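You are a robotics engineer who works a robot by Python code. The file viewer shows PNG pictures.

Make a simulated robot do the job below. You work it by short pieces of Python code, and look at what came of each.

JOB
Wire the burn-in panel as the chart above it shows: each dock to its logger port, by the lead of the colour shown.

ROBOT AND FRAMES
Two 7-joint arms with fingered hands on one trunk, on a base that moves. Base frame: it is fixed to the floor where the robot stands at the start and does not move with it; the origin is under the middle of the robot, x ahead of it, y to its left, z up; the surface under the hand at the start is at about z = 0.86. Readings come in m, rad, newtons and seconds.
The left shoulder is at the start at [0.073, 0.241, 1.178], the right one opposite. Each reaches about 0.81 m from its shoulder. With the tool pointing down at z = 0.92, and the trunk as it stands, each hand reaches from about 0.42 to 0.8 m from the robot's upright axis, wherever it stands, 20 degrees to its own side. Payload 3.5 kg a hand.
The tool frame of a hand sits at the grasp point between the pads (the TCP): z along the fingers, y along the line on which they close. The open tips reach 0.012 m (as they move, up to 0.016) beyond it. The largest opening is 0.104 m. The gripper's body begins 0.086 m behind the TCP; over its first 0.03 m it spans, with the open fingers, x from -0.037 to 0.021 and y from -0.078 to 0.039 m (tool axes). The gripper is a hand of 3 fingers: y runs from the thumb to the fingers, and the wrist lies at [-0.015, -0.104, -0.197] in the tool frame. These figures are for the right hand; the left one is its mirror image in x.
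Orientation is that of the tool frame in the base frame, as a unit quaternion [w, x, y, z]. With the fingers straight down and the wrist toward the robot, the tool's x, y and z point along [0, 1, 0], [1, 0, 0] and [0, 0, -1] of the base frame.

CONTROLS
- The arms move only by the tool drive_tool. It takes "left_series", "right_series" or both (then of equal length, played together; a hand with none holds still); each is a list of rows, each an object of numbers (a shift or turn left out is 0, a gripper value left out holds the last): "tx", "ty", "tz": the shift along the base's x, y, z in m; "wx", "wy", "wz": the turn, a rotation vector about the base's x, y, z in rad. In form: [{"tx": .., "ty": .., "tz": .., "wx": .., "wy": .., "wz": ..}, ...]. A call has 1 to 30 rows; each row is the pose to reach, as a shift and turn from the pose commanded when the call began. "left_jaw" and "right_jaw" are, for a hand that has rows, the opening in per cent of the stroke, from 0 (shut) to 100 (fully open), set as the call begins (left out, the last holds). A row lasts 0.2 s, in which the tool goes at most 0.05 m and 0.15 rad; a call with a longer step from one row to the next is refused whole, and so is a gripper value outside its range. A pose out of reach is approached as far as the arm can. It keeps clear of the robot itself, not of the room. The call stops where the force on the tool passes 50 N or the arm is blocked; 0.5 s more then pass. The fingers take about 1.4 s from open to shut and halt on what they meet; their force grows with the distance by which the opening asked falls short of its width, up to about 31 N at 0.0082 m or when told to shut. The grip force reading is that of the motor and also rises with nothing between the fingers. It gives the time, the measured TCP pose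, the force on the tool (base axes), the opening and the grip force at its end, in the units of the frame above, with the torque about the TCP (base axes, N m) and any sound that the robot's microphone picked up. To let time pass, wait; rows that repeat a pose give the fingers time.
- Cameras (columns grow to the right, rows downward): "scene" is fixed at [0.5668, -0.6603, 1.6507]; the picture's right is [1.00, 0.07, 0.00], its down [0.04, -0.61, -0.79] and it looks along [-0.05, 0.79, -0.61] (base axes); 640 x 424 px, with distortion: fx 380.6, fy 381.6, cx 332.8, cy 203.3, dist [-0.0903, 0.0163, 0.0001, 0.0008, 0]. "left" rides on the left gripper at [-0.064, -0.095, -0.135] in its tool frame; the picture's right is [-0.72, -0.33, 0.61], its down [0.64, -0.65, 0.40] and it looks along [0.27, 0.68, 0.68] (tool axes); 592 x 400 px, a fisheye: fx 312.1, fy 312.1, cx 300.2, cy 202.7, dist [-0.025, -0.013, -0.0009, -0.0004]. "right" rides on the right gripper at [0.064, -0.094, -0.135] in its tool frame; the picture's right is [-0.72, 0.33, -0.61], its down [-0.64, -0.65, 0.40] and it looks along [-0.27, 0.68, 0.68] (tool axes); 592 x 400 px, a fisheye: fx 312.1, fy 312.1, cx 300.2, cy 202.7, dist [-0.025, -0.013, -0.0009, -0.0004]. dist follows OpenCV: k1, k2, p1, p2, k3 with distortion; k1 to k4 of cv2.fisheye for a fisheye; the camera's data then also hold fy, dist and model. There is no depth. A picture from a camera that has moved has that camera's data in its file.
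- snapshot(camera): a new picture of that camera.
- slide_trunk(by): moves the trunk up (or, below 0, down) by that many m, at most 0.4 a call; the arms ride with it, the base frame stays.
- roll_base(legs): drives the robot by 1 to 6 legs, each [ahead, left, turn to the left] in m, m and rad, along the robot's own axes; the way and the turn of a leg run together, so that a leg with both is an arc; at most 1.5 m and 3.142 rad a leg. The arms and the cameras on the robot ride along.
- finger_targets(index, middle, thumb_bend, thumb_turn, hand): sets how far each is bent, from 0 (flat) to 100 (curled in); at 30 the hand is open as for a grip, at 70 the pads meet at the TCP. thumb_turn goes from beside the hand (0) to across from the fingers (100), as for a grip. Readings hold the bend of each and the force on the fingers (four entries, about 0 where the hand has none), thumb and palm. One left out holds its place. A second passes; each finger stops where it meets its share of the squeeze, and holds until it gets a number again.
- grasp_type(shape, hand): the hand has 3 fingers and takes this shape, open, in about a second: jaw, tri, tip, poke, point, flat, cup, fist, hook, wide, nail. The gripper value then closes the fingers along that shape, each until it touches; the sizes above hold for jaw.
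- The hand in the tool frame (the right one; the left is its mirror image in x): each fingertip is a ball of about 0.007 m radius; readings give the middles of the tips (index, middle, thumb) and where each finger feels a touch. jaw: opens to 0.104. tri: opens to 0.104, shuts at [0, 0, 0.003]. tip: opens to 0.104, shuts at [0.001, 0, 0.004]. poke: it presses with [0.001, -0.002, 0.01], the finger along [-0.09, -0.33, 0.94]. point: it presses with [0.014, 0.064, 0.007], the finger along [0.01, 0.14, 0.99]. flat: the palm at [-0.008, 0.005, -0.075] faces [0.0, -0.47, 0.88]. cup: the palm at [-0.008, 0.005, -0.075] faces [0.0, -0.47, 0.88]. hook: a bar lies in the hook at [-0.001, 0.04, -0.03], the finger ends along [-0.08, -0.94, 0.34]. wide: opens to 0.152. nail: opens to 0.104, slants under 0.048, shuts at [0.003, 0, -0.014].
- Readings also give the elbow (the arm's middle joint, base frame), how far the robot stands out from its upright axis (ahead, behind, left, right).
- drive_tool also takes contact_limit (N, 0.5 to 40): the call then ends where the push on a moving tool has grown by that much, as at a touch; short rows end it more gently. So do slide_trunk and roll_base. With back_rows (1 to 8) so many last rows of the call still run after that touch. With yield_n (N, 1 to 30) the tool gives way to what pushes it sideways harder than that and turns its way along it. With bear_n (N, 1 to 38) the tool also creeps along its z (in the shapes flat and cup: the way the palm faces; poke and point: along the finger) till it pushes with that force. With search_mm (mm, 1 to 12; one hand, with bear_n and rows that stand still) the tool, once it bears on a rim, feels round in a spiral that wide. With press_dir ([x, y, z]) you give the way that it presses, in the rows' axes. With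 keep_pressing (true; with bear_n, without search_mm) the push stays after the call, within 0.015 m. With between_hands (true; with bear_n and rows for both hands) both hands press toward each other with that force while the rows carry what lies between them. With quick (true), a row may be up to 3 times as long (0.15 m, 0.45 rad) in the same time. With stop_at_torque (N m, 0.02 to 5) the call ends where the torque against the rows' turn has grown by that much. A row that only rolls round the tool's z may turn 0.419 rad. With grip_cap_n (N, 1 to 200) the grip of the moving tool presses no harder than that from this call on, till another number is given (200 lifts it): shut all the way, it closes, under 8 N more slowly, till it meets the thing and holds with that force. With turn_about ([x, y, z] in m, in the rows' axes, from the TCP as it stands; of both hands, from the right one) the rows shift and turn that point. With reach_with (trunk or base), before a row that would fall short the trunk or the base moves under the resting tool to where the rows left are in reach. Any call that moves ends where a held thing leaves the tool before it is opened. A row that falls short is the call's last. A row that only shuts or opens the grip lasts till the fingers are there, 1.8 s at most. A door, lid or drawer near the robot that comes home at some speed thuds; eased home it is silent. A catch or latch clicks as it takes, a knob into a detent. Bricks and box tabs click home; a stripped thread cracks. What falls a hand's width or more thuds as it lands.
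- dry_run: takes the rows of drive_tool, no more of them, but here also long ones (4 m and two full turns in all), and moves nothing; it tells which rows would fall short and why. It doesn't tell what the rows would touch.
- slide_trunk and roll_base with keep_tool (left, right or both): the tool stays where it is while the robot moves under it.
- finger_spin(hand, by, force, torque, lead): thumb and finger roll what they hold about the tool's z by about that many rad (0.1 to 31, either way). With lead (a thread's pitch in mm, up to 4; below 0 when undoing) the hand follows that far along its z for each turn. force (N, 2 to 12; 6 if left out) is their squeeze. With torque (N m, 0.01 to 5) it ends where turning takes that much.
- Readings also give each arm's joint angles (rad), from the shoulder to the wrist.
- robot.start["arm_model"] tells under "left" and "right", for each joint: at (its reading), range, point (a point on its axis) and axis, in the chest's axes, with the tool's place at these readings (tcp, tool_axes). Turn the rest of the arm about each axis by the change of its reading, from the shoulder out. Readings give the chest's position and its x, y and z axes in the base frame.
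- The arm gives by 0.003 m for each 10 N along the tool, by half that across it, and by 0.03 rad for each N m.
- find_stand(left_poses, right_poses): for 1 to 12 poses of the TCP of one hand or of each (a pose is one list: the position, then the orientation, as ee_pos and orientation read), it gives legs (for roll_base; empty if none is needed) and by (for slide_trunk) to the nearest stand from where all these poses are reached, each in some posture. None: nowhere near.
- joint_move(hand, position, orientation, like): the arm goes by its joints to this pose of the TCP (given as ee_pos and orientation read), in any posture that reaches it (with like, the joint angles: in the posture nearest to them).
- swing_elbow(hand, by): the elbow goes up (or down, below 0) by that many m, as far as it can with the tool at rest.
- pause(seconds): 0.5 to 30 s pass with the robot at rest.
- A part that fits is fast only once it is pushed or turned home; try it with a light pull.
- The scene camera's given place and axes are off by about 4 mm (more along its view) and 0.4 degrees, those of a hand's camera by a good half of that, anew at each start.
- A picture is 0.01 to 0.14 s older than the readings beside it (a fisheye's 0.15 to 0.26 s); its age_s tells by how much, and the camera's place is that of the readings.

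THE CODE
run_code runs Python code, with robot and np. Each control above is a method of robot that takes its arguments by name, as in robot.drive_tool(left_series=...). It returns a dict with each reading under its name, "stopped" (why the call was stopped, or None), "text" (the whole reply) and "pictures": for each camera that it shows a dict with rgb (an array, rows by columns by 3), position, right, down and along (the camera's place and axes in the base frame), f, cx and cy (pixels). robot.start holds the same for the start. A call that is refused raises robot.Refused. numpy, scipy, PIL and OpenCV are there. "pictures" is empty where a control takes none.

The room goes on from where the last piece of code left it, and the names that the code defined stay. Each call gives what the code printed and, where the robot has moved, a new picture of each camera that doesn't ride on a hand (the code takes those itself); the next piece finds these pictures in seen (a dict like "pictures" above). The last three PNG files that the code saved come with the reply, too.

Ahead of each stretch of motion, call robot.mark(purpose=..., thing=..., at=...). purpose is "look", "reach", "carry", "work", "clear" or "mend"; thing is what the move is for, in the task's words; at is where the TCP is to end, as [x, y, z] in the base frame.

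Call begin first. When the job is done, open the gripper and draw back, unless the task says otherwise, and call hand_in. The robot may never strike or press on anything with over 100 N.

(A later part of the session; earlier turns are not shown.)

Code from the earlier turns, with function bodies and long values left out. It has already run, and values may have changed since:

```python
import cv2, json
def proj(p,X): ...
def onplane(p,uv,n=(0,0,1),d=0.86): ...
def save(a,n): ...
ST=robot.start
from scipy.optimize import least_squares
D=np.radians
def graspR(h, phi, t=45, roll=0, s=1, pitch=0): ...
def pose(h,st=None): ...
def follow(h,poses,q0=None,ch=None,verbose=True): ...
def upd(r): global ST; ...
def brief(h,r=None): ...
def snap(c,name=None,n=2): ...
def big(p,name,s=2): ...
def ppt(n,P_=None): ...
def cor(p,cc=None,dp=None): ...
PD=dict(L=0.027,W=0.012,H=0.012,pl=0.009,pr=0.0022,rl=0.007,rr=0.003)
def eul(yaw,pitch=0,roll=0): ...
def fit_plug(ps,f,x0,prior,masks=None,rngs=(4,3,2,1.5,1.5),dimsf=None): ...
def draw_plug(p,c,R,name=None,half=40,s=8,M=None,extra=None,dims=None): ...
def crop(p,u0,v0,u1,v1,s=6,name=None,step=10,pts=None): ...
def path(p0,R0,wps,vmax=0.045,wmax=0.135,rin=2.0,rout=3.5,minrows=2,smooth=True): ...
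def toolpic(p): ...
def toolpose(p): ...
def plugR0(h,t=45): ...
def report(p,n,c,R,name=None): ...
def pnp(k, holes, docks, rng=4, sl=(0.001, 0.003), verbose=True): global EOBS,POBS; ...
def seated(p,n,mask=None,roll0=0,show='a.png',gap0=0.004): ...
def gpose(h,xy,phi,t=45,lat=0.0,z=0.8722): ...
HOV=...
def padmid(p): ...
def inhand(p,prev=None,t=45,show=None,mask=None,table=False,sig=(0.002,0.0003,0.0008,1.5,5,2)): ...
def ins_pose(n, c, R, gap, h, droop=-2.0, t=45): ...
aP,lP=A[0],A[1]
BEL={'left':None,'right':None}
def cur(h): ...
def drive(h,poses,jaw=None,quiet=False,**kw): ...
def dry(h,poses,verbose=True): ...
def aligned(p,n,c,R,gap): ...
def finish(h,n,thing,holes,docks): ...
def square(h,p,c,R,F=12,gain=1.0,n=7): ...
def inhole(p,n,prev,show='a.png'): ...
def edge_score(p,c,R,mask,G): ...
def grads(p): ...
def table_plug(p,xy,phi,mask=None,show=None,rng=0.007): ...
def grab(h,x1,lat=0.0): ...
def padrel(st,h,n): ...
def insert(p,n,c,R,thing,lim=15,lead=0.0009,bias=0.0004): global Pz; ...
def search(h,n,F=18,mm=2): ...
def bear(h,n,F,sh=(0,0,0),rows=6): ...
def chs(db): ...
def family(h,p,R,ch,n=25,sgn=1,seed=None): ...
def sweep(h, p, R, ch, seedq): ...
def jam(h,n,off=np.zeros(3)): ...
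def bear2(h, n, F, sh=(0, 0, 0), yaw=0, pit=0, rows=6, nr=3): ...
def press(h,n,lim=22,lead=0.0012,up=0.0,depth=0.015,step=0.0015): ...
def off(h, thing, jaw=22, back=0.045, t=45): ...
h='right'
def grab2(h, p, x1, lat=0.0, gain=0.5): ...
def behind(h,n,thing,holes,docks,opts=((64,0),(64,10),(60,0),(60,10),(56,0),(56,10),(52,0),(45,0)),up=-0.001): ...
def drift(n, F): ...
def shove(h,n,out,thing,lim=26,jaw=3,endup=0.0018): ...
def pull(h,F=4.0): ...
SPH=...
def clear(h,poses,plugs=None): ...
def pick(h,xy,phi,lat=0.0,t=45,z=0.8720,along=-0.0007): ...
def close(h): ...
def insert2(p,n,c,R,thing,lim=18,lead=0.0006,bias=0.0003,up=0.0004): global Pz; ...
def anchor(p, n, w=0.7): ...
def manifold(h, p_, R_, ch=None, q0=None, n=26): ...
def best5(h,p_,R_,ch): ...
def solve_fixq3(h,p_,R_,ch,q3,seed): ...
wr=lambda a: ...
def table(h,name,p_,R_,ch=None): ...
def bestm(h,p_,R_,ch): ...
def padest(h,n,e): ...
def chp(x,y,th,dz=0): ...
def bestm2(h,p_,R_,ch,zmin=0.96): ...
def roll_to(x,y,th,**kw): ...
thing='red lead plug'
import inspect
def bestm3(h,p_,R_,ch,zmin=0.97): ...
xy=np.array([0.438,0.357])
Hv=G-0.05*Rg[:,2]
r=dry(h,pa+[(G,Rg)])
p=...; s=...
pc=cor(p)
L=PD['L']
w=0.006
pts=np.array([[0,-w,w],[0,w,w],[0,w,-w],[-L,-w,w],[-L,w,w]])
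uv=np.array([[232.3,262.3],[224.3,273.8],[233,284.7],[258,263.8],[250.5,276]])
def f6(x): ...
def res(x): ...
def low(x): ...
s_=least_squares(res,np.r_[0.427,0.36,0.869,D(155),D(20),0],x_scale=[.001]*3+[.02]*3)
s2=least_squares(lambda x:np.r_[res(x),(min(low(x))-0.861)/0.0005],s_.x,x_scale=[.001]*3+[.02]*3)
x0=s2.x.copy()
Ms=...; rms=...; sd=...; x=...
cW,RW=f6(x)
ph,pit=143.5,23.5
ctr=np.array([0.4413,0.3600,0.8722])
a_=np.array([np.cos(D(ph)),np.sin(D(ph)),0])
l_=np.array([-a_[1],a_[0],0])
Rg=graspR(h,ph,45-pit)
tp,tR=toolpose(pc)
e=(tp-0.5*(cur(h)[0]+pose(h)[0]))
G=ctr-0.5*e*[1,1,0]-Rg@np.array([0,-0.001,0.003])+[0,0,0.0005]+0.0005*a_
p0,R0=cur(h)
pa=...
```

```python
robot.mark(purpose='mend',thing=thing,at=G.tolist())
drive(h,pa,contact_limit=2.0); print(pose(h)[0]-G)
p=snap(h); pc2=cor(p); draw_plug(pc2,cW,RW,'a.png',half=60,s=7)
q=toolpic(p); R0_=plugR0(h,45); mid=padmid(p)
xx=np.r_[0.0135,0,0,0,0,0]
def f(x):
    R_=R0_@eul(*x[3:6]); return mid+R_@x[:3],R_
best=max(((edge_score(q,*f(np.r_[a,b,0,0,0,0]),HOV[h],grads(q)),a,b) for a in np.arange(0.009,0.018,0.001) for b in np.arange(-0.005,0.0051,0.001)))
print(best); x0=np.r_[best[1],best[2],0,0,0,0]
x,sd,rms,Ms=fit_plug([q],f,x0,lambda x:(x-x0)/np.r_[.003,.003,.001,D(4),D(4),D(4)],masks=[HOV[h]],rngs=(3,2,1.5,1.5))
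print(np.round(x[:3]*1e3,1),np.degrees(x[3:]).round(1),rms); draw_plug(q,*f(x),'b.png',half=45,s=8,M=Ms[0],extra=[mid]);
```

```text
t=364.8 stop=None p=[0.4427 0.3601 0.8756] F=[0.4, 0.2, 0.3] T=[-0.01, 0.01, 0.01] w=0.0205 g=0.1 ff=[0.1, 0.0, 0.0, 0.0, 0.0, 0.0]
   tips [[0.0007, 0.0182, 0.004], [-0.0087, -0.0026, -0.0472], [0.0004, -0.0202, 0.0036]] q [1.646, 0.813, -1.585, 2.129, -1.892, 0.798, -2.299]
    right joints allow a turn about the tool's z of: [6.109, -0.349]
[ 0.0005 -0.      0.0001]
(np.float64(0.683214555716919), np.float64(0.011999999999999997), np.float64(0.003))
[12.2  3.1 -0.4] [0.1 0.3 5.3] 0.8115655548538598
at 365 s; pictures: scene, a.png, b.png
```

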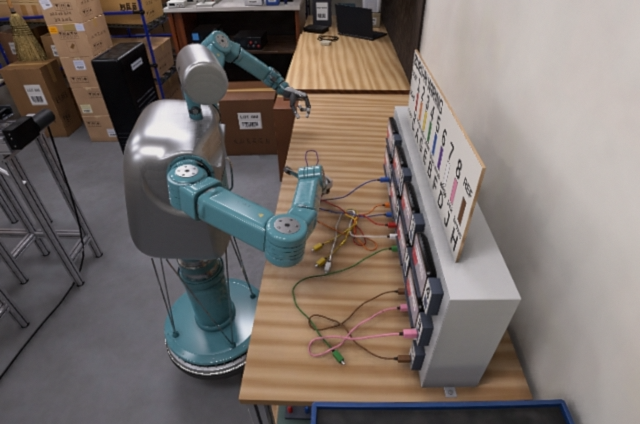

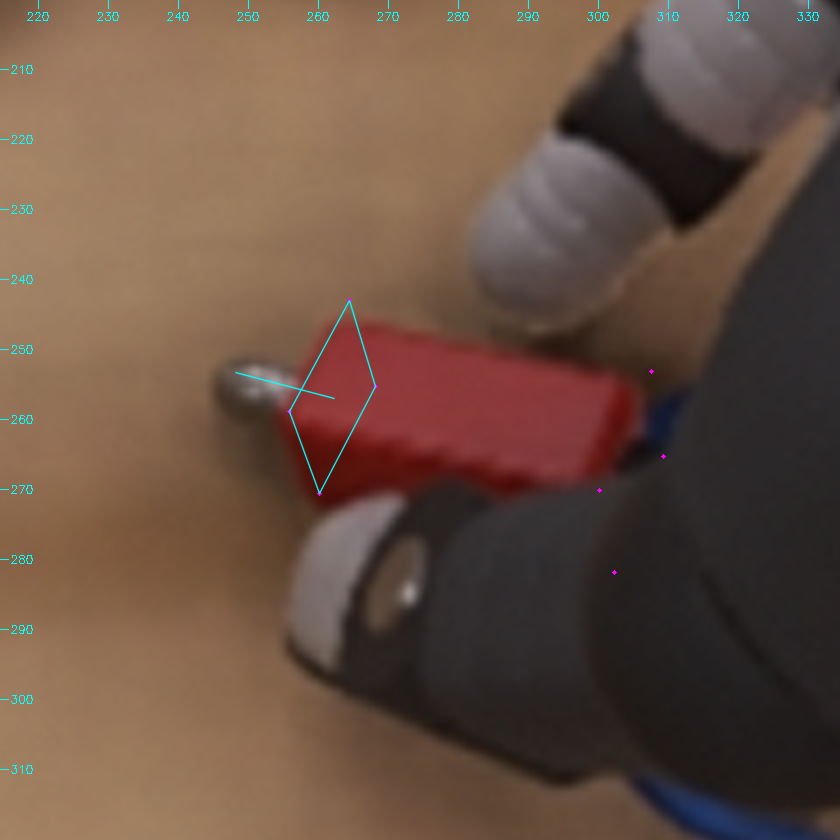

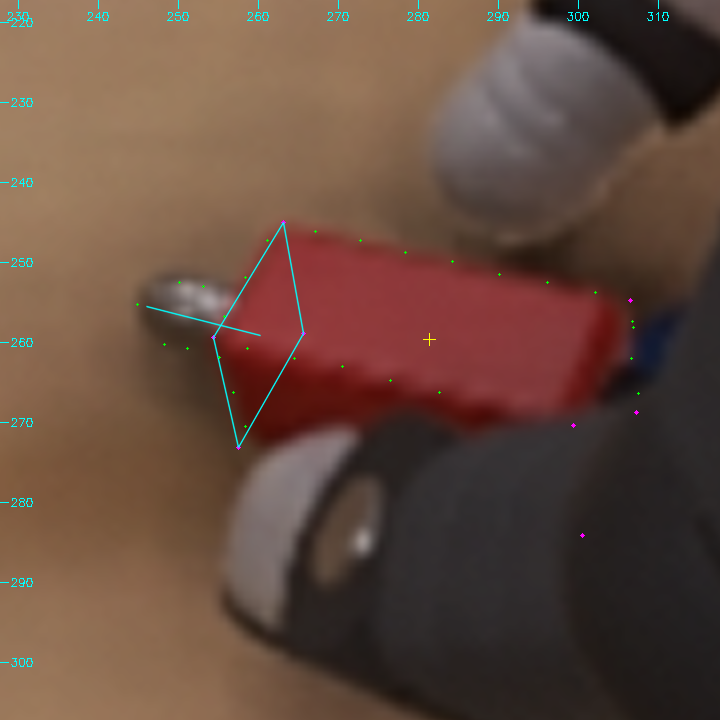

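```python
x0=np.r_[cW,D(143.5),D(23.5),0]+[-0.001,-0.001,0,0,0,0]
for wt in (0.0007,0.01):
    x,sd,rms,Ms=fit_plug([pc2],f6,x0,lambda x:np.r_[(x-x0)/np.array([.005,.005,.005,.1,.1,.1]),(min(low(x))-0.861)/wt],masks=[HOV[h]],rngs=(3,2,1.5,1.5))
    c2,R2=f6(x); tp,tR=toolpose(pc2); print(x[:3].round(4),np.degrees(x[3:]).round(1),rms,low(x),'rel pad mid',np.round(R0_.T@(tR.T@(c2-tp)-mid)*1e3,1))
    x,sd,rms,Ms=fit_plug([pc,pc2],f6,x0,lambda x:np.r_[(x-x0)/np.array([.005,.005,.005,.1,.1,.1]),(min(low(x))-0.861)/wt],masks=[HOV[h]]*2,rngs=(3,2,1.5,1.5))
    c2,R2=f6(x); print('  both',x[:3].round(4),np.degrees(x[3:]).round(1),rms,low(x),'rel pad mid',np.round(R0_.T@(tR.T@(c2-tp)-mid)*1e3,1))
print(tp-pose(h)[0])
```

```text
[0.4298 0.3664 0.8669] [144.6  22.    5.9] 0.7537926956417936 (np.float64(0.860798877109358), np.float64(0.8613383074773332)) rel pad mid [12.1  3.5  0.3]
  both [0.4314 0.3689 0.865 ] [143.1  23.3  -2.9] 1.082577349883575 (np.float64(0.8591729159166692), np.float64(0.8591997144711931)) rel pad mid [13.1  0.5 -1.5]
[0.4302 0.3667 0.8663] [144.2  22.6   5.3] 0.7670403984152585 (np.float64(0.8602371510048146), np.float64(0.8606114520611634)) rel pad mid [12.3  3.  -0.4]
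  both [0.4314 0.3693 0.8642] [143.3  23.7  -3.5] 1.0555470513845933 (np.float64(0.8583877905740803), np.float64(0.8583969078750913)) rel pad mid [13.7  0.2 -2. ]
[ 0.0004  0.002  -0.0009]
at 365 s; pictures: none, as the robot has not moved
```

```python
p0,R0=cur(h); d=0.0015*l_+np.array([0,0,-0.0007])
drive(h,[(p0+d,R0)]*3,jaw=0); BEL[h]=None
p=snap(h); c,R,xh,_=inhand(p,np.r_[0.013,0,-0.0005,0,0,0],show='a.png',sig=(0.003,0.0004,0.0012,4,5,4))
```

```text
t=365.8 stop=None p=[0.4431 0.3602 0.8745] F=[0.1, 0.7, -0.2] T=[-0.05, 0.01, -0.05] w=0.0063 g=30.8 ff=[21.6, 0.1, 0.1, 0.0, 21.7, 0.0]
   tips [[0.0011, 0.0095, 0.0037], [-0.0087, -0.0034, -0.049], [-0.0006, -0.0124, 0.0033]] q [1.644, 0.817, -1.585, 2.131, -1.895, 0.798, -2.299]
    left_mean force: [0.09, 0.32, 0.13] | right_mean force: [0.03, -0.42, -0.22] | right_touch: [[0.001, 0.0052, 0.0039], -, [-0.0003, -0.0069, 0.0033]] | right joints allow a turn about the tool's z of: [6.109, -0.349]
in hand: mm [11.75 -0.19  0.52] deg [-3.   4.8  1. ] sd [0.29 0.34 0.44] [1.3 1.6 1.6] rms 0.94 n 21 tip(a,l,up) [23.9 -0.1 -3.6]
at 366 s; pictures: scene, a.png
```

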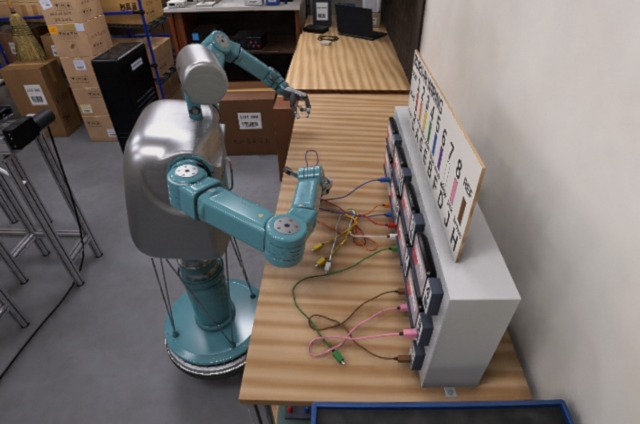

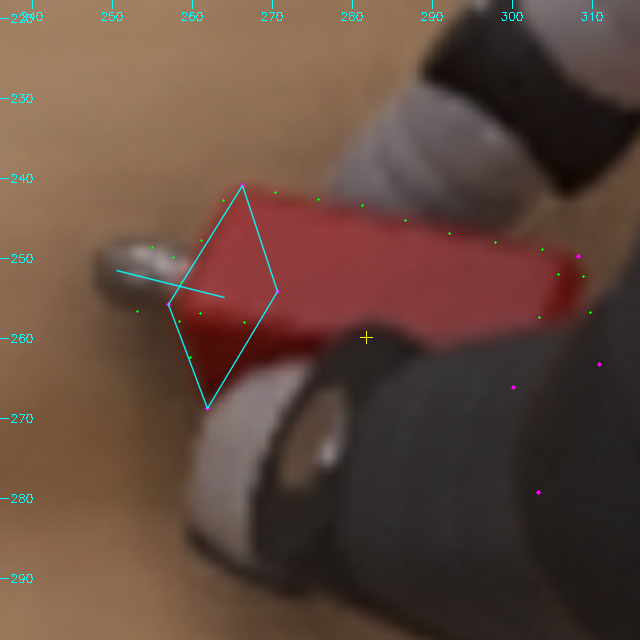

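```python
n='1'; p0,R0=cur(h)
via=[(np.array([0.452,0.356,0.92]),graspR(h,138,35)),(np.array([0.505,0.345,1.00]),graspR(h,90)),(np.array([0.575,0.32,1.08]),graspR(h,28))]
Pi,Ri=ins_pose(n,c,R,0.012,h,droop=-3)
pa=path(p0,R0,via+[(Pi-0.02*aP+[0,0,0.005],Ri),(Pi,Ri)],vmax=0.027); print(len(pa),Pi)
r=dry(h,pa+[ins_pose(n,c,R,-0.014,h,droop=-3)]); print(clear(h,pa))
if 'every row' in r['text']:
    robot.mark(purpose='carry',thing=thing,at=Pi.tolist()); drive(h,pa,contact_limit=5.0)
    p=snap(h); big(p,'a.png'); s=snap('scene'); crop(s,300,125,420,265,7,'b.png')
```

```text
24 [0.6425 0.3128 1.0969]
every row is in reach
(0.0197, 23, 0, 'panel')
t=379.4 stop=None p=[0.6423 0.3131 1.0975] F=[-0.2, -0.2, -0.1] T=[-0.01, -0.01, -0.01] w=0.0049 g=31.1 ff=[30.0, 0.0, 0.0, 0.0, 30.0, 0.0]
   tips [[0.0011, 0.0095, 0.0037], [-0.0085, -0.0024, -0.0589], [-0.0002, -0.0106, 0.0031]] q [2.386, 0.134, -1.977, 1.471, -1.81, 1.887, -0.052]
    right_touch: [[0.0011, 0.0057, 0.0039], -, [0.0009, -0.0064, 0.0029]] | right joints allow a turn about the tool's z of: [3.316, -2.618]
at 383 s; pictures: scene, a.png, b.png
```

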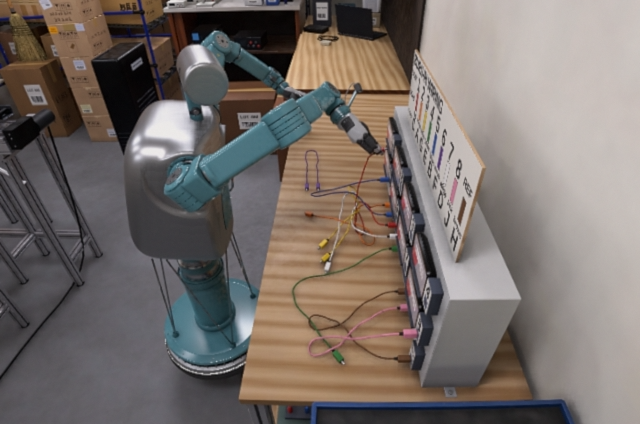

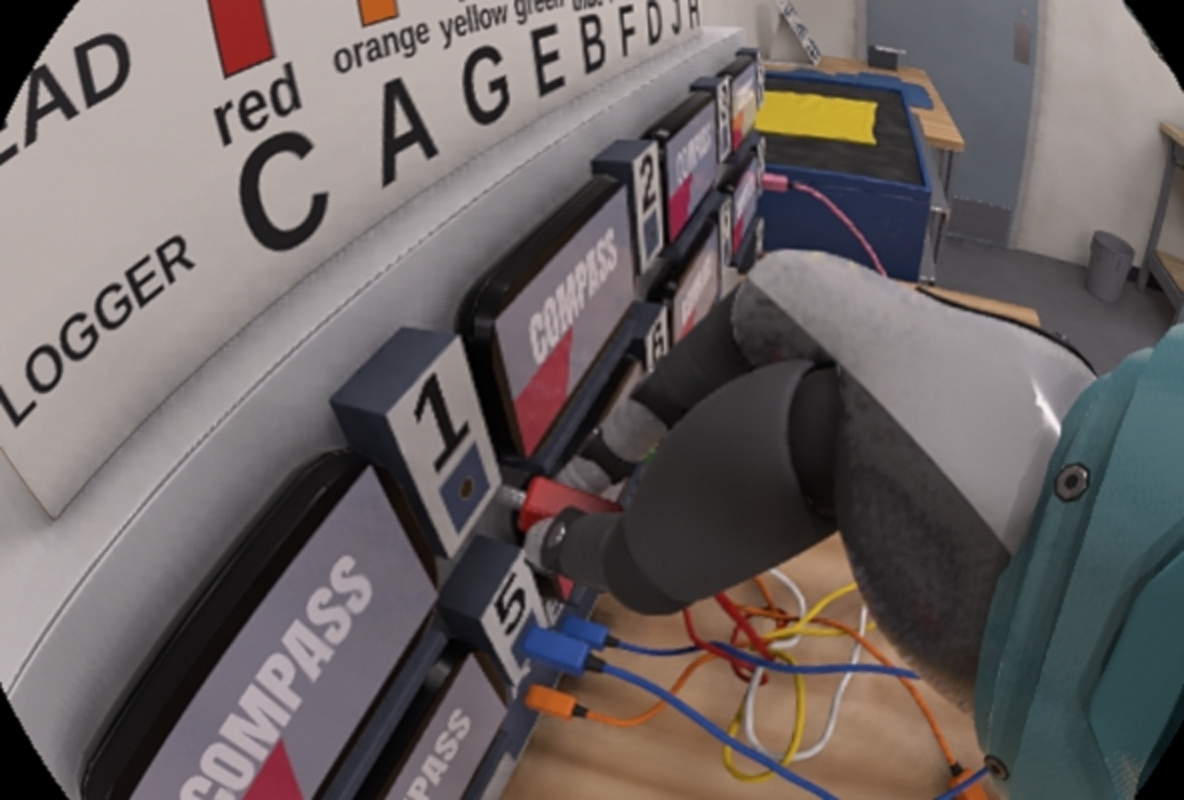

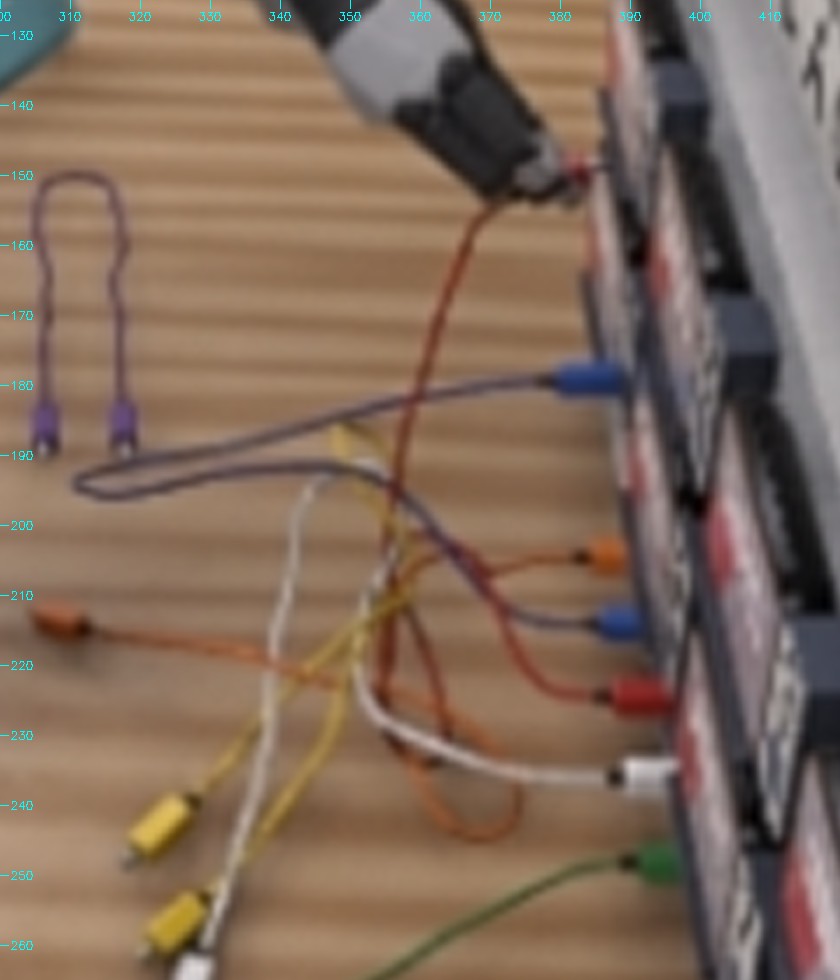

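```python
pnp(p['name'],['1','2'],['1','2'],rng=5,sl=(0.002,0.005)); anchor(p,n,0.55)
c,R,xi,_=inhand(p,xh,show='a.png',sig=(0.002,0.0003,0.0008,2.5,6,3)); report(p,n,c,R,'b.png')
for m_ in ('A','B','5'):
    try: x,_=seated(p,m_,HOV[h],0,gap0=0.001,show='c.png')
    except Exception as e: print(m_,e)
```

```text
pnp R157 holes [('1', [-0.3, 0.1]), ('2', [-0.2, -0.1])] edges 40 rms 0.54 slack [ 1.   0.4  0.3 -0.  -2.   2.5]
anchor [ 0.3 -0.1] [-0.12  0.02]
in hand: mm [11.66 -0.15  0.86] deg [  1.8 -12.4   0.1] sd [0.11 0.24 0.35] [0.9 1.3 1.6] rms 0.96 n 23 tip(a,l,up) [23.4  1.   3.5]
tip - socket (a,l,up) mm [-14.06   2.27   5.9 ] yaw,elev deg [ 5. 14.] | vision tool - reading mm [-1.1  0.7 -1.2]
seated A gap,l,up mm [ 0.19  0.13 -0.09] deg [ 2.7 -3.9 -5.6] sd [0.26 0.19 0.38] [0.8 1.9 1.1] rms 0.94
seated B gap,l,up mm [ 0.23 -0.19  0.05] deg [ -3.8  -5.6 -17.7] sd [0.39 0.34 0.39] [1.3 2.6 2.4] rms 0.97
seated 5 gap,l,up mm [ 1.54  0.16 -0.12] deg [ 0.3 -5.7 -1.1] sd [0.21 0.19 0.37] [0.7 1.5 1. ] rms 0.81
at 383 s; pictures: a.png, b.png, c.png
```

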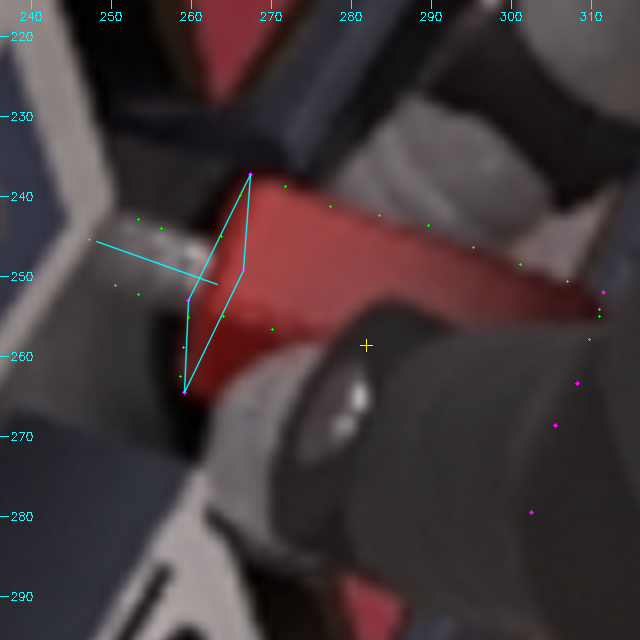

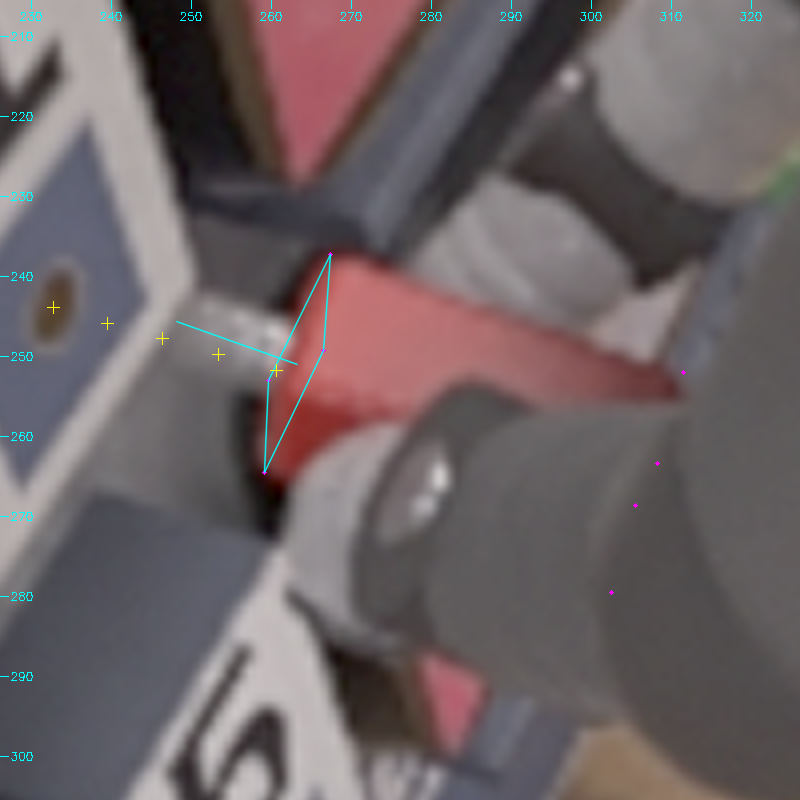

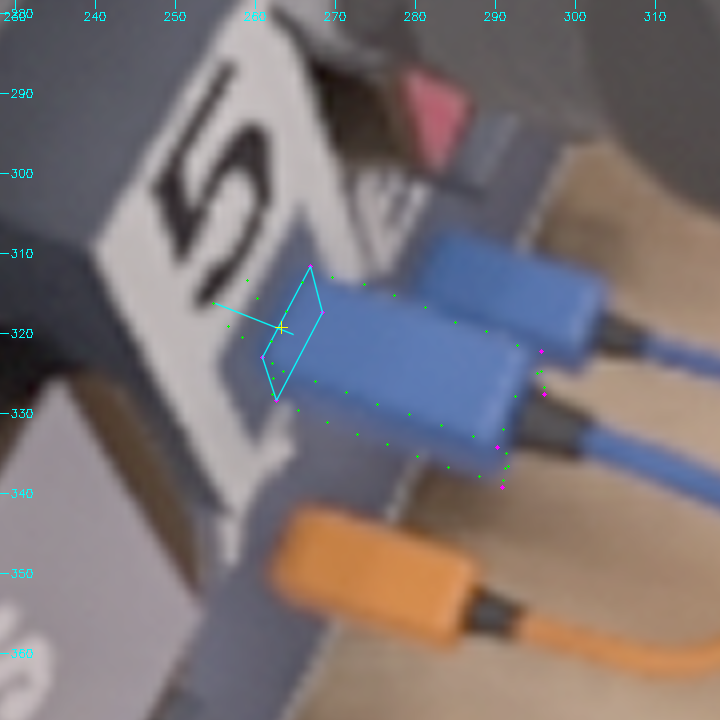

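```python
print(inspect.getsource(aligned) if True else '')
c,R,xi,_=inhand(p,xi,show='a.png',sig=(0.002,0.0003,0.0012,4,8,4))
c,R,xi,_=inhand(p,xi,show='a.png',sig=(0.002,0.0003,0.0012,4,8,4)); report(p,n,c,R,'b.png')
Pa,Ra=aligned(p,n,c,R,0.003); print(Pa, np.degrees(np.arccos(-Ra[2,2])))
ps=[(Pa,Ra),(Pa+0.013*aP,Ra)]; dry(h,ps); print(clear(h,ps)); follow(h,ps)
```

```text
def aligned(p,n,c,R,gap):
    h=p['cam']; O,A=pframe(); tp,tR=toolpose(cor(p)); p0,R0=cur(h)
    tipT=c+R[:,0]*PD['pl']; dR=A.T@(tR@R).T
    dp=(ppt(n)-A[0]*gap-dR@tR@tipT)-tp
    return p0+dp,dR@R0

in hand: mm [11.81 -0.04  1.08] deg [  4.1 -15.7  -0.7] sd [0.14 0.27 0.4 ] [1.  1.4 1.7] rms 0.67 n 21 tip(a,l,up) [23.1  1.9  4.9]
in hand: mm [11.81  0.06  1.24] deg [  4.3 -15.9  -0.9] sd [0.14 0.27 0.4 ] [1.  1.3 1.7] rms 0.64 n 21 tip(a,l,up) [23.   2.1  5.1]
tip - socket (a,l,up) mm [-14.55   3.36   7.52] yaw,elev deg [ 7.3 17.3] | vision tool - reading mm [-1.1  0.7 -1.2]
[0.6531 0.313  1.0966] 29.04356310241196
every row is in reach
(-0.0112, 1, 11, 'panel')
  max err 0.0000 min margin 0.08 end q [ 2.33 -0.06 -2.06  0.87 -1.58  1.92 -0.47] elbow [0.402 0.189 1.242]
at 387 s; pictures: scene, a.png, b.png
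```

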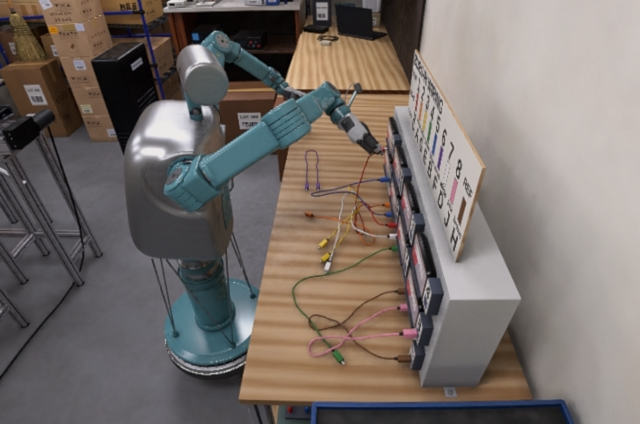

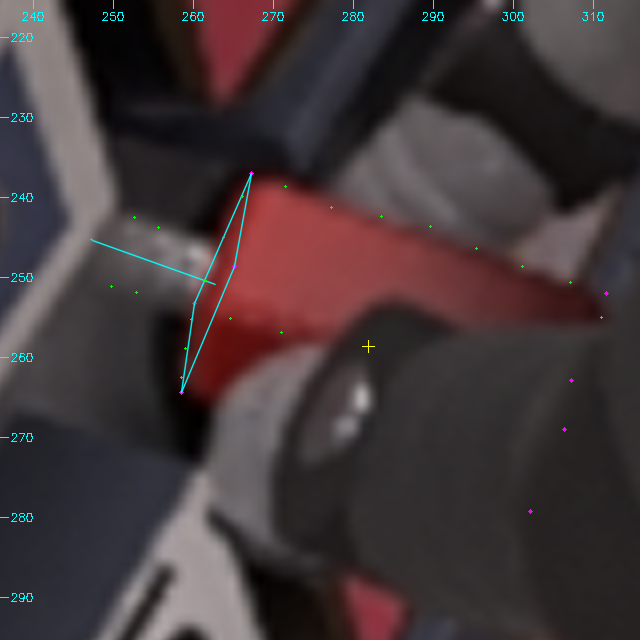

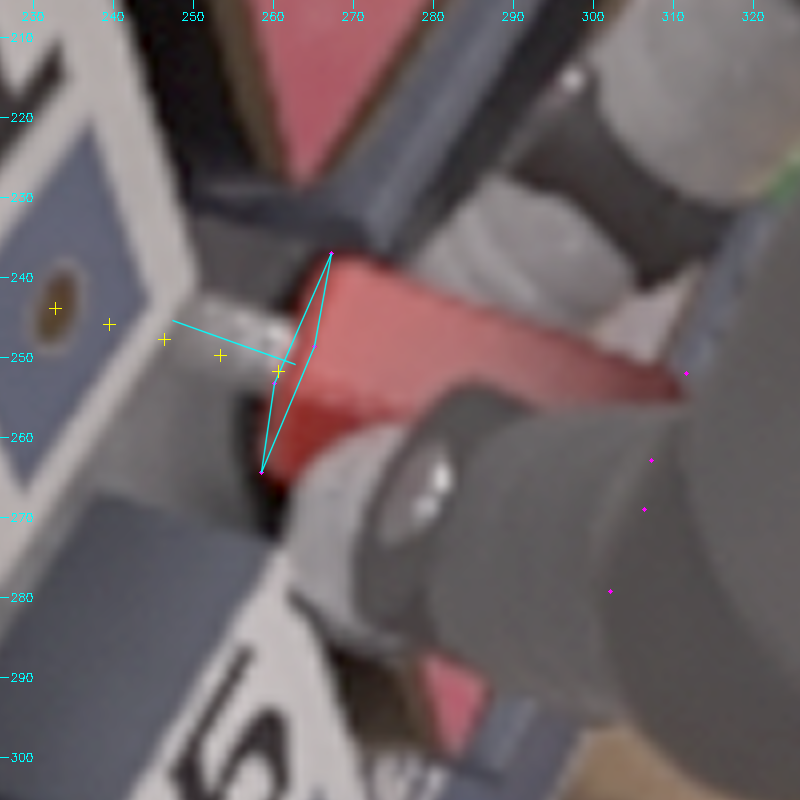

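```python
def slant(c,R,deg):
    # same pin tip, but let the plug go in nose-up by deg (the socket has that play)
    R2=R@eul(0,D(deg),0); return c+R[:,0]*PD['pl']-R2[:,0]*PD['pl'],R2
p=snap(h); pnp(p['name'],['1','2'],['1','2'],rng=5,sl=(0.002,0.005)); anchor(p,n,0.55)
c,R,xi,_=inhand(p,np.r_[xi[:3],D(2),xi[4],0],sig=(0.002,0.0003,0.0012,1.5,8,4))
c2,R2=slant(c,R,3); Pa,Ra=aligned(p,n,c2,R2,0.006); print(np.degrees(np.arccos(-Ra[2,2])))
C_=Pa+0.016*aP+SPH[:,:3]@Ra.T; print('sphere 11',SPH[11],C_[11].round(3),'to panel face',-(C_[11]-ppt('E'))@aP-SPH[11,3])
p0,R0=cur(h); pa=path(p0,R0,[(Pa,Ra)],vmax=0.004,wmax=0.05,rin=1,rout=1); print(len(pa))
robot.mark(purpose='carry',thing=thing,at=Pa.tolist()); drive(h,pa)
p=snap(h); pnp(p['name'],['1','2'],['1','2'],rng=5,sl=(0.002,0.005)); anchor(p,n,0.55)
c,R,xi,_=inhand(p,np.r_[xi[:3],D(2),xi[4],0],show='a.png',sig=(0.002,0.0003,0.0012,2,8,4)); report(p,n,c,R,'b.png'); big(p,'c.png')
```

```text
pnp R159 holes [('1', [-0.5, 0.6]), ('2', [-0.0, 0.1])] edges 40 rms 0.59 slack [ 1.   0.2  0.3 -0.7 -1.8  2.6]
anchor [ 0.5 -0.6] [-0.18  0.2 ]
in hand: mm [9.67 0.05 0.39] deg [ 2.4 -8.3 -0.5] sd [0.14 0.27 0.4 ] [1.  1.5 2.2] rms 0.92 n 17 tip(a,l,up) [21.8  1.3  1.2]
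39.7439808571532
sphere 11 [ 0.064 -0.094 -0.135  0.022] [0.629 0.407 1.241] to panel face 0.043528669801018556
5
t=391.7 stop=None p=[0.6507 0.3125 1.0966] F=[-1.0, -1.2, -0.1] T=[0.0, 0.02, 0.06] w=0.0049 g=30.4 ff=[28.8, 0.0, 0.1, 0.0, 28.6, 0.0]
   tips [[0.0004, 0.0084, 0.0047], [-0.0085, -0.0024, -0.0589], [0.0059, -0.0126, 0.0022]] q [2.372, 0.059, -2.016, 1.237, -1.682, 1.888, -0.176]
    right_touch: [[0.0016, 0.0046, 0.0035], -, [0.0051, -0.0085, 0.0037]] | right joints allow a turn about the tool's z of: [3.316, -2.618]
pnp R160 holes [('1', [-0.2, 0.2]), ('2', [0.0, 0.9])] edges 39 rms 0.69 slack [-0.1  0.8  2.2 -1.8 -1.4  2.6]
anchor [ 0.2 -0.2] [-0.05  0.07]
in hand: mm [11.05 -0.01  0.47] deg [  2.  -11.5  -2.9] sd [0.13 0.25 0.45] [1.1 1.4 3. ] rms 1.12 n 20 tip(a,l,up) [24.8  2.7  4.4]
tip - socket (a,l,up) mm [-2.4   0.08  2.98] yaw,elev deg [-0.7  6.2] | vision tool - reading mm [ 0.1  0.3 -1.1]
at 392 s; pictures: scene, a.png, b.png, c.png
```

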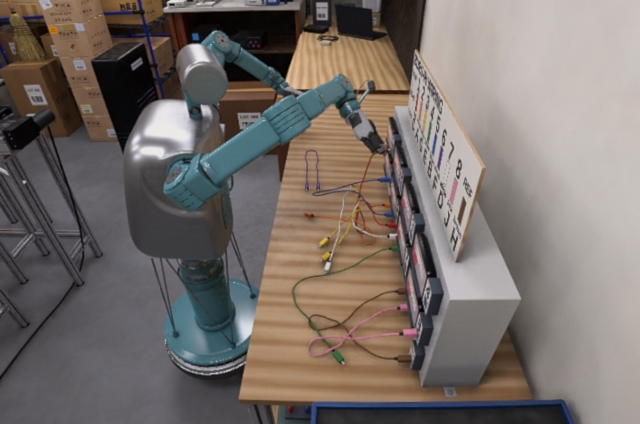

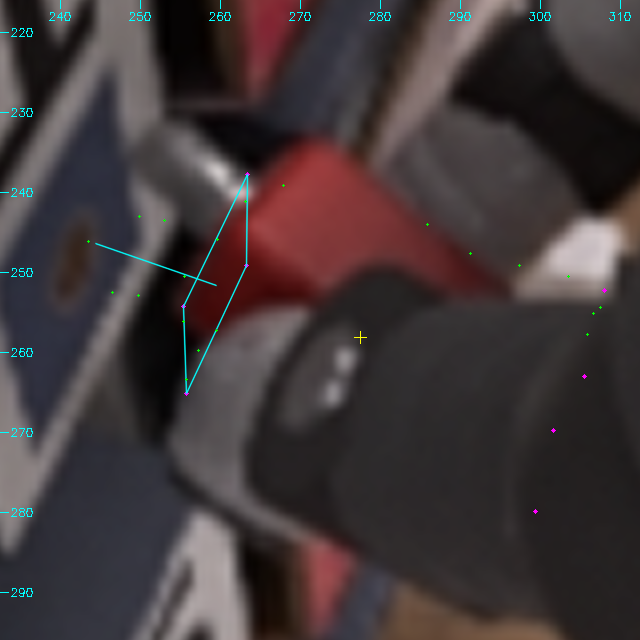

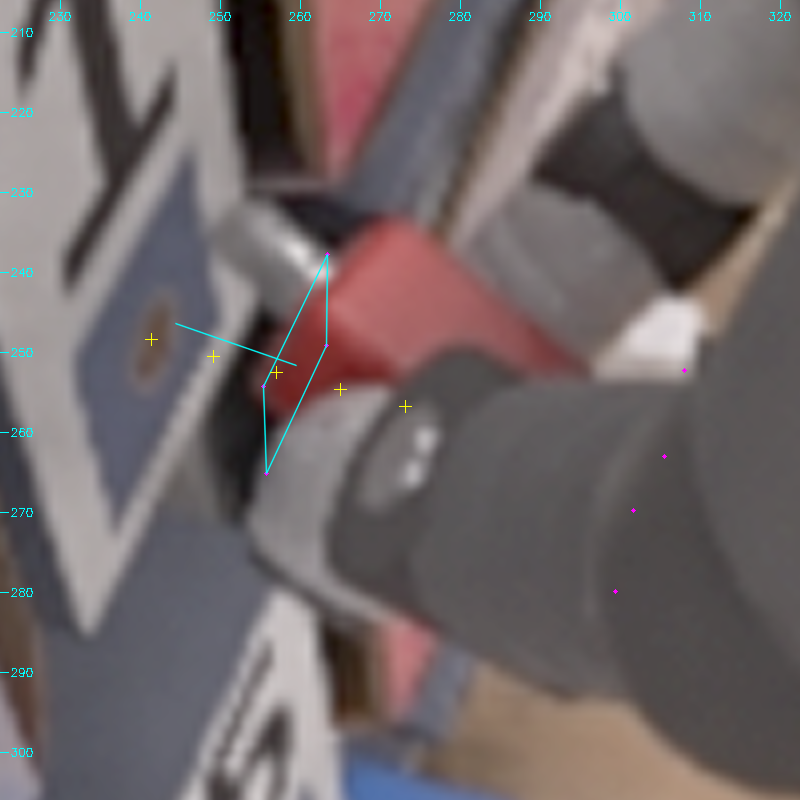

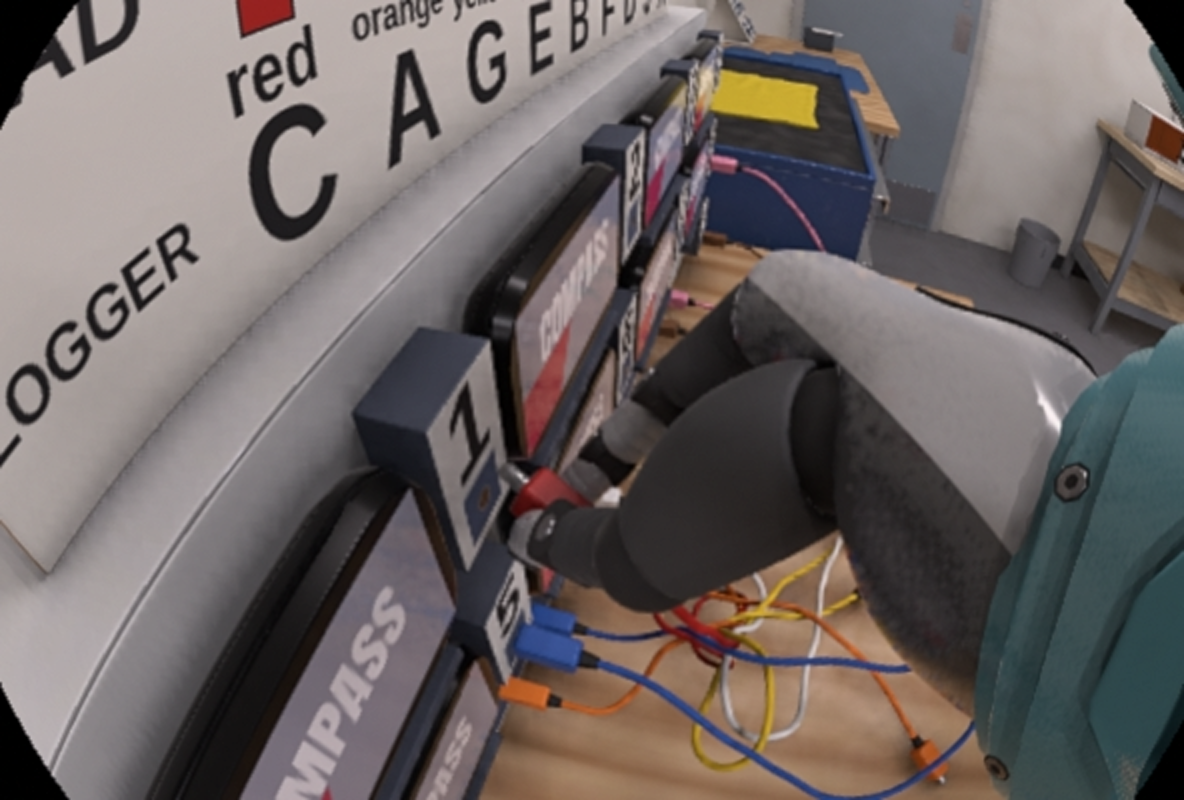

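```python
robot.mark(purpose='mend',thing=thing,at=list(ST['right_ee_pos']))
r=upd(robot.drive_tool(right_series=[dict(tx=0.0)]*2,right_jaw=0,grip_cap_n=12)); brief(h)
p=snap(h,n=1); crop(p,225,215,325,295,10,'a.png'); print(p['st']['t'],p['st']['right_fingertips'])
```

```text
t=393.3 stop=None p=[0.6509 0.3123 1.0964] F=[0.1, -0.2, 0.1] T=[0.01, 0.0, 0.01] w=0.0058 g=13.4 ff=[14.5, 0.1, 0.1, 0.0, 14.5, 0.1]
   tips [[0.0038, 0.0086, 0.0034], [-0.0085, -0.0024, -0.0589], [-0.0035, -0.0128, 0.0027]] q [2.37, 0.056, -2.016, 1.23, -1.681, 1.894, -0.173]
    left_mean force: [-0.05, 0.44, 0.04] | right_mean force: [-0.28, 0.17, -0.41] | right_touch: [[0.0021, 0.0044, 0.0047], -, [-0.0018, -0.0076, 0.0038]] | right joints allow a turn about the tool's z of: [3.316, -2.618]
393.3 [[0.0038, 0.0086, 0.0034], [-0.0085, -0.0024, -0.0589], [-0.0035, -0.0128, 0.0027]]
at 395 s; pictures: scene, a.png
```

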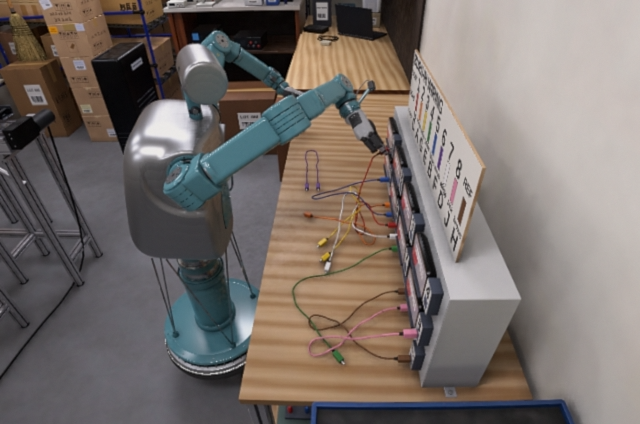

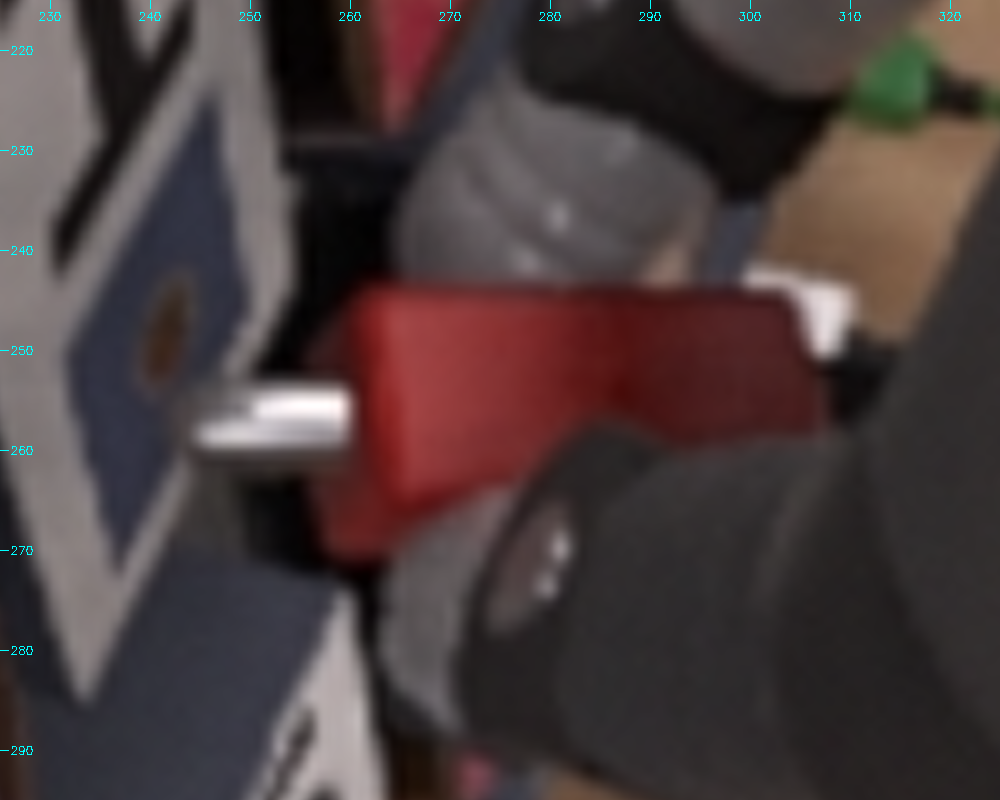

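```python
ims=[]
for i in range(3):
    r=upd(robot.pause(seconds=0.5)); print(ST['t'],ST['right_width'],ST['right_grip_force'],ST['right_finger forces'],ST['right_fingertips'][0],ST['right_fingertips'][2],ST['right_bend'])
    if i!=1:
        p=snap(h,n=1); ims.append(cv2.resize(p['rgb'][215:295,225:325],None,fx=6,fy=6,interpolation=cv2.INTER_CUBIC))
save(np.hstack(ims).astype(np.uint8),'a.png')
```

```text
397.2 0.0052 11.8 [11.5, 0.0, 0.1, 0.0, 11.3, 0.0] [0.0014, 0.0098, 0.0047] [0.0019, -0.0128, 0.0036] [67.0, 100.0, 68.0, 100.0]
397.7 0.0062 12.1 [12.0, 0.0, 0.1, 0.0, 11.7, 0.0] [0.0014, 0.0098, 0.0047] [0.0012, -0.0119, 0.003] [67.0, 100.0, 67.0, 100.0]
398.5 0.006 12.2 [11.8, 0.0, 0.0, 0.0, 11.7, 0.0] [0.0014, 0.0098, 0.0047] [0.0002, -0.0122, 0.0025] [67.0, 100.0, 67.0, 100.0]
at 400 s; pictures: scene, a.png
```

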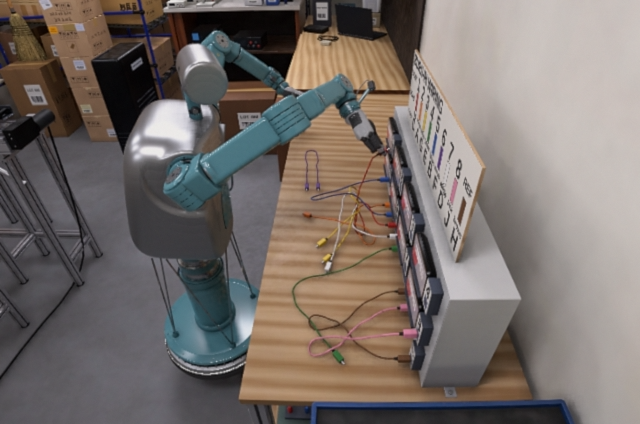

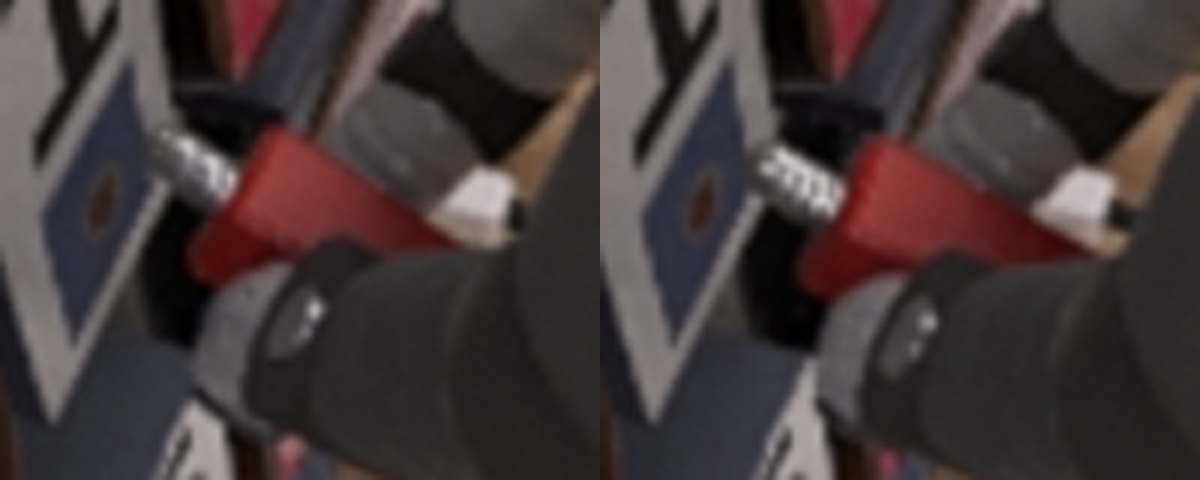

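```python
p=snap(h,n=2); print(p['st']['t'],p['st']['right_fingertips'])
crop(p,225,215,325,295,10,'a.png')
```

```text
398.5 [[0.0014, 0.0098, 0.0047], [-0.0085, -0.0024, -0.0589], [0.0002, -0.0122, 0.0025]]
at 401 s; pictures: a.png
```

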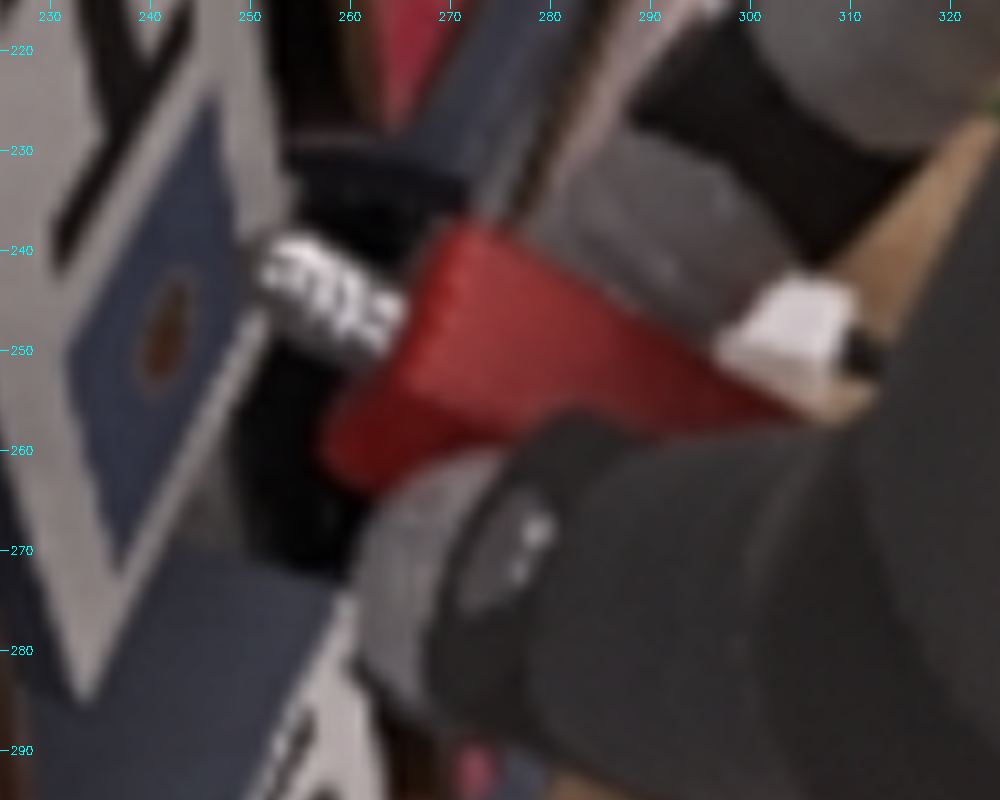

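```python
def cornerfit(p,pts,uv,x0,sig=(0.004,0.0003,0.0015,6,30,8)):
    h=p['cam']; q=toolpic(p); R0_=plugR0(h,45); mid=padmid(p); sg_=np.r_[sig[:3],D(np.array(sig[3:]))]
    def f(x):
        R_=R0_@eul(*x[3:6]); return mid+R_@x[:3],R_
    def res(x):
        c_,R_=f(x); return np.r_[(np.array([proj(q,c_+R_@np.array(k)) for k in pts])-np.array(uv)).ravel()/0.7,(x-x0)/sg_]
    s_=least_squares(res,x0,x_scale=sg_); print(np.round(s_.x[:3]*1e3,1),np.degrees(s_.x[3:]).round(1),s_.fun.round(1)); return s_.x
x=cornerfit(p,[(0,-w,w),(0,w,w),(0,w,-w),(0.0085,0,0)],[(270.5,236.3),(264,252.8),(256.3,261.7),(252.8,242.3)],np.r_[0.012,0,0.0005,0,D(-30),0])
pnp(p['name'],['1','2'],['1','2'],rng=5,sl=(0.002,0.005)); anchor(p,n,0.55)
c,R,xi,_=inhand(p,x,show='a.png',sig=(0.002,0.0003,0.0012,3,5,4)); report(p,n,c,R,'b.png')
```

```text
[11.4 -0.   0.3] [  1.6 -30.9   0.7] [ 1.5  0.7 -0.2 -0.2  0.9  0.1 -2.3 -0.5 -0.2 -0.1 -0.1  0.3 -0.   0.1]
pnp R164 holes [('1', [-0.5, -0.5]), ('2', [0.0, 0.7])] edges 38 rms 0.74 slack [-0.2  0.7  2.5 -1.8 -0.9  2.6]
anchor [0.5 0.5] [-0.15 -0.17]
in hand: mm [11.32 -0.01  0.36] deg [ -0.7 -29.    1.6] sd [0.11 0.28 0.41] [0.8 0.9 1.9] rms 0.94 n 25 tip(a,l,up) [21.1  0.9  8.5]
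tip - socket (a,l,up) mm [-5.56 -1.98  7.29] yaw,elev deg [-3.1 23. ] | vision tool - reading mm [ 0.2  0.2 -1. ]
at 401 s; pictures: a.png, b.png
```

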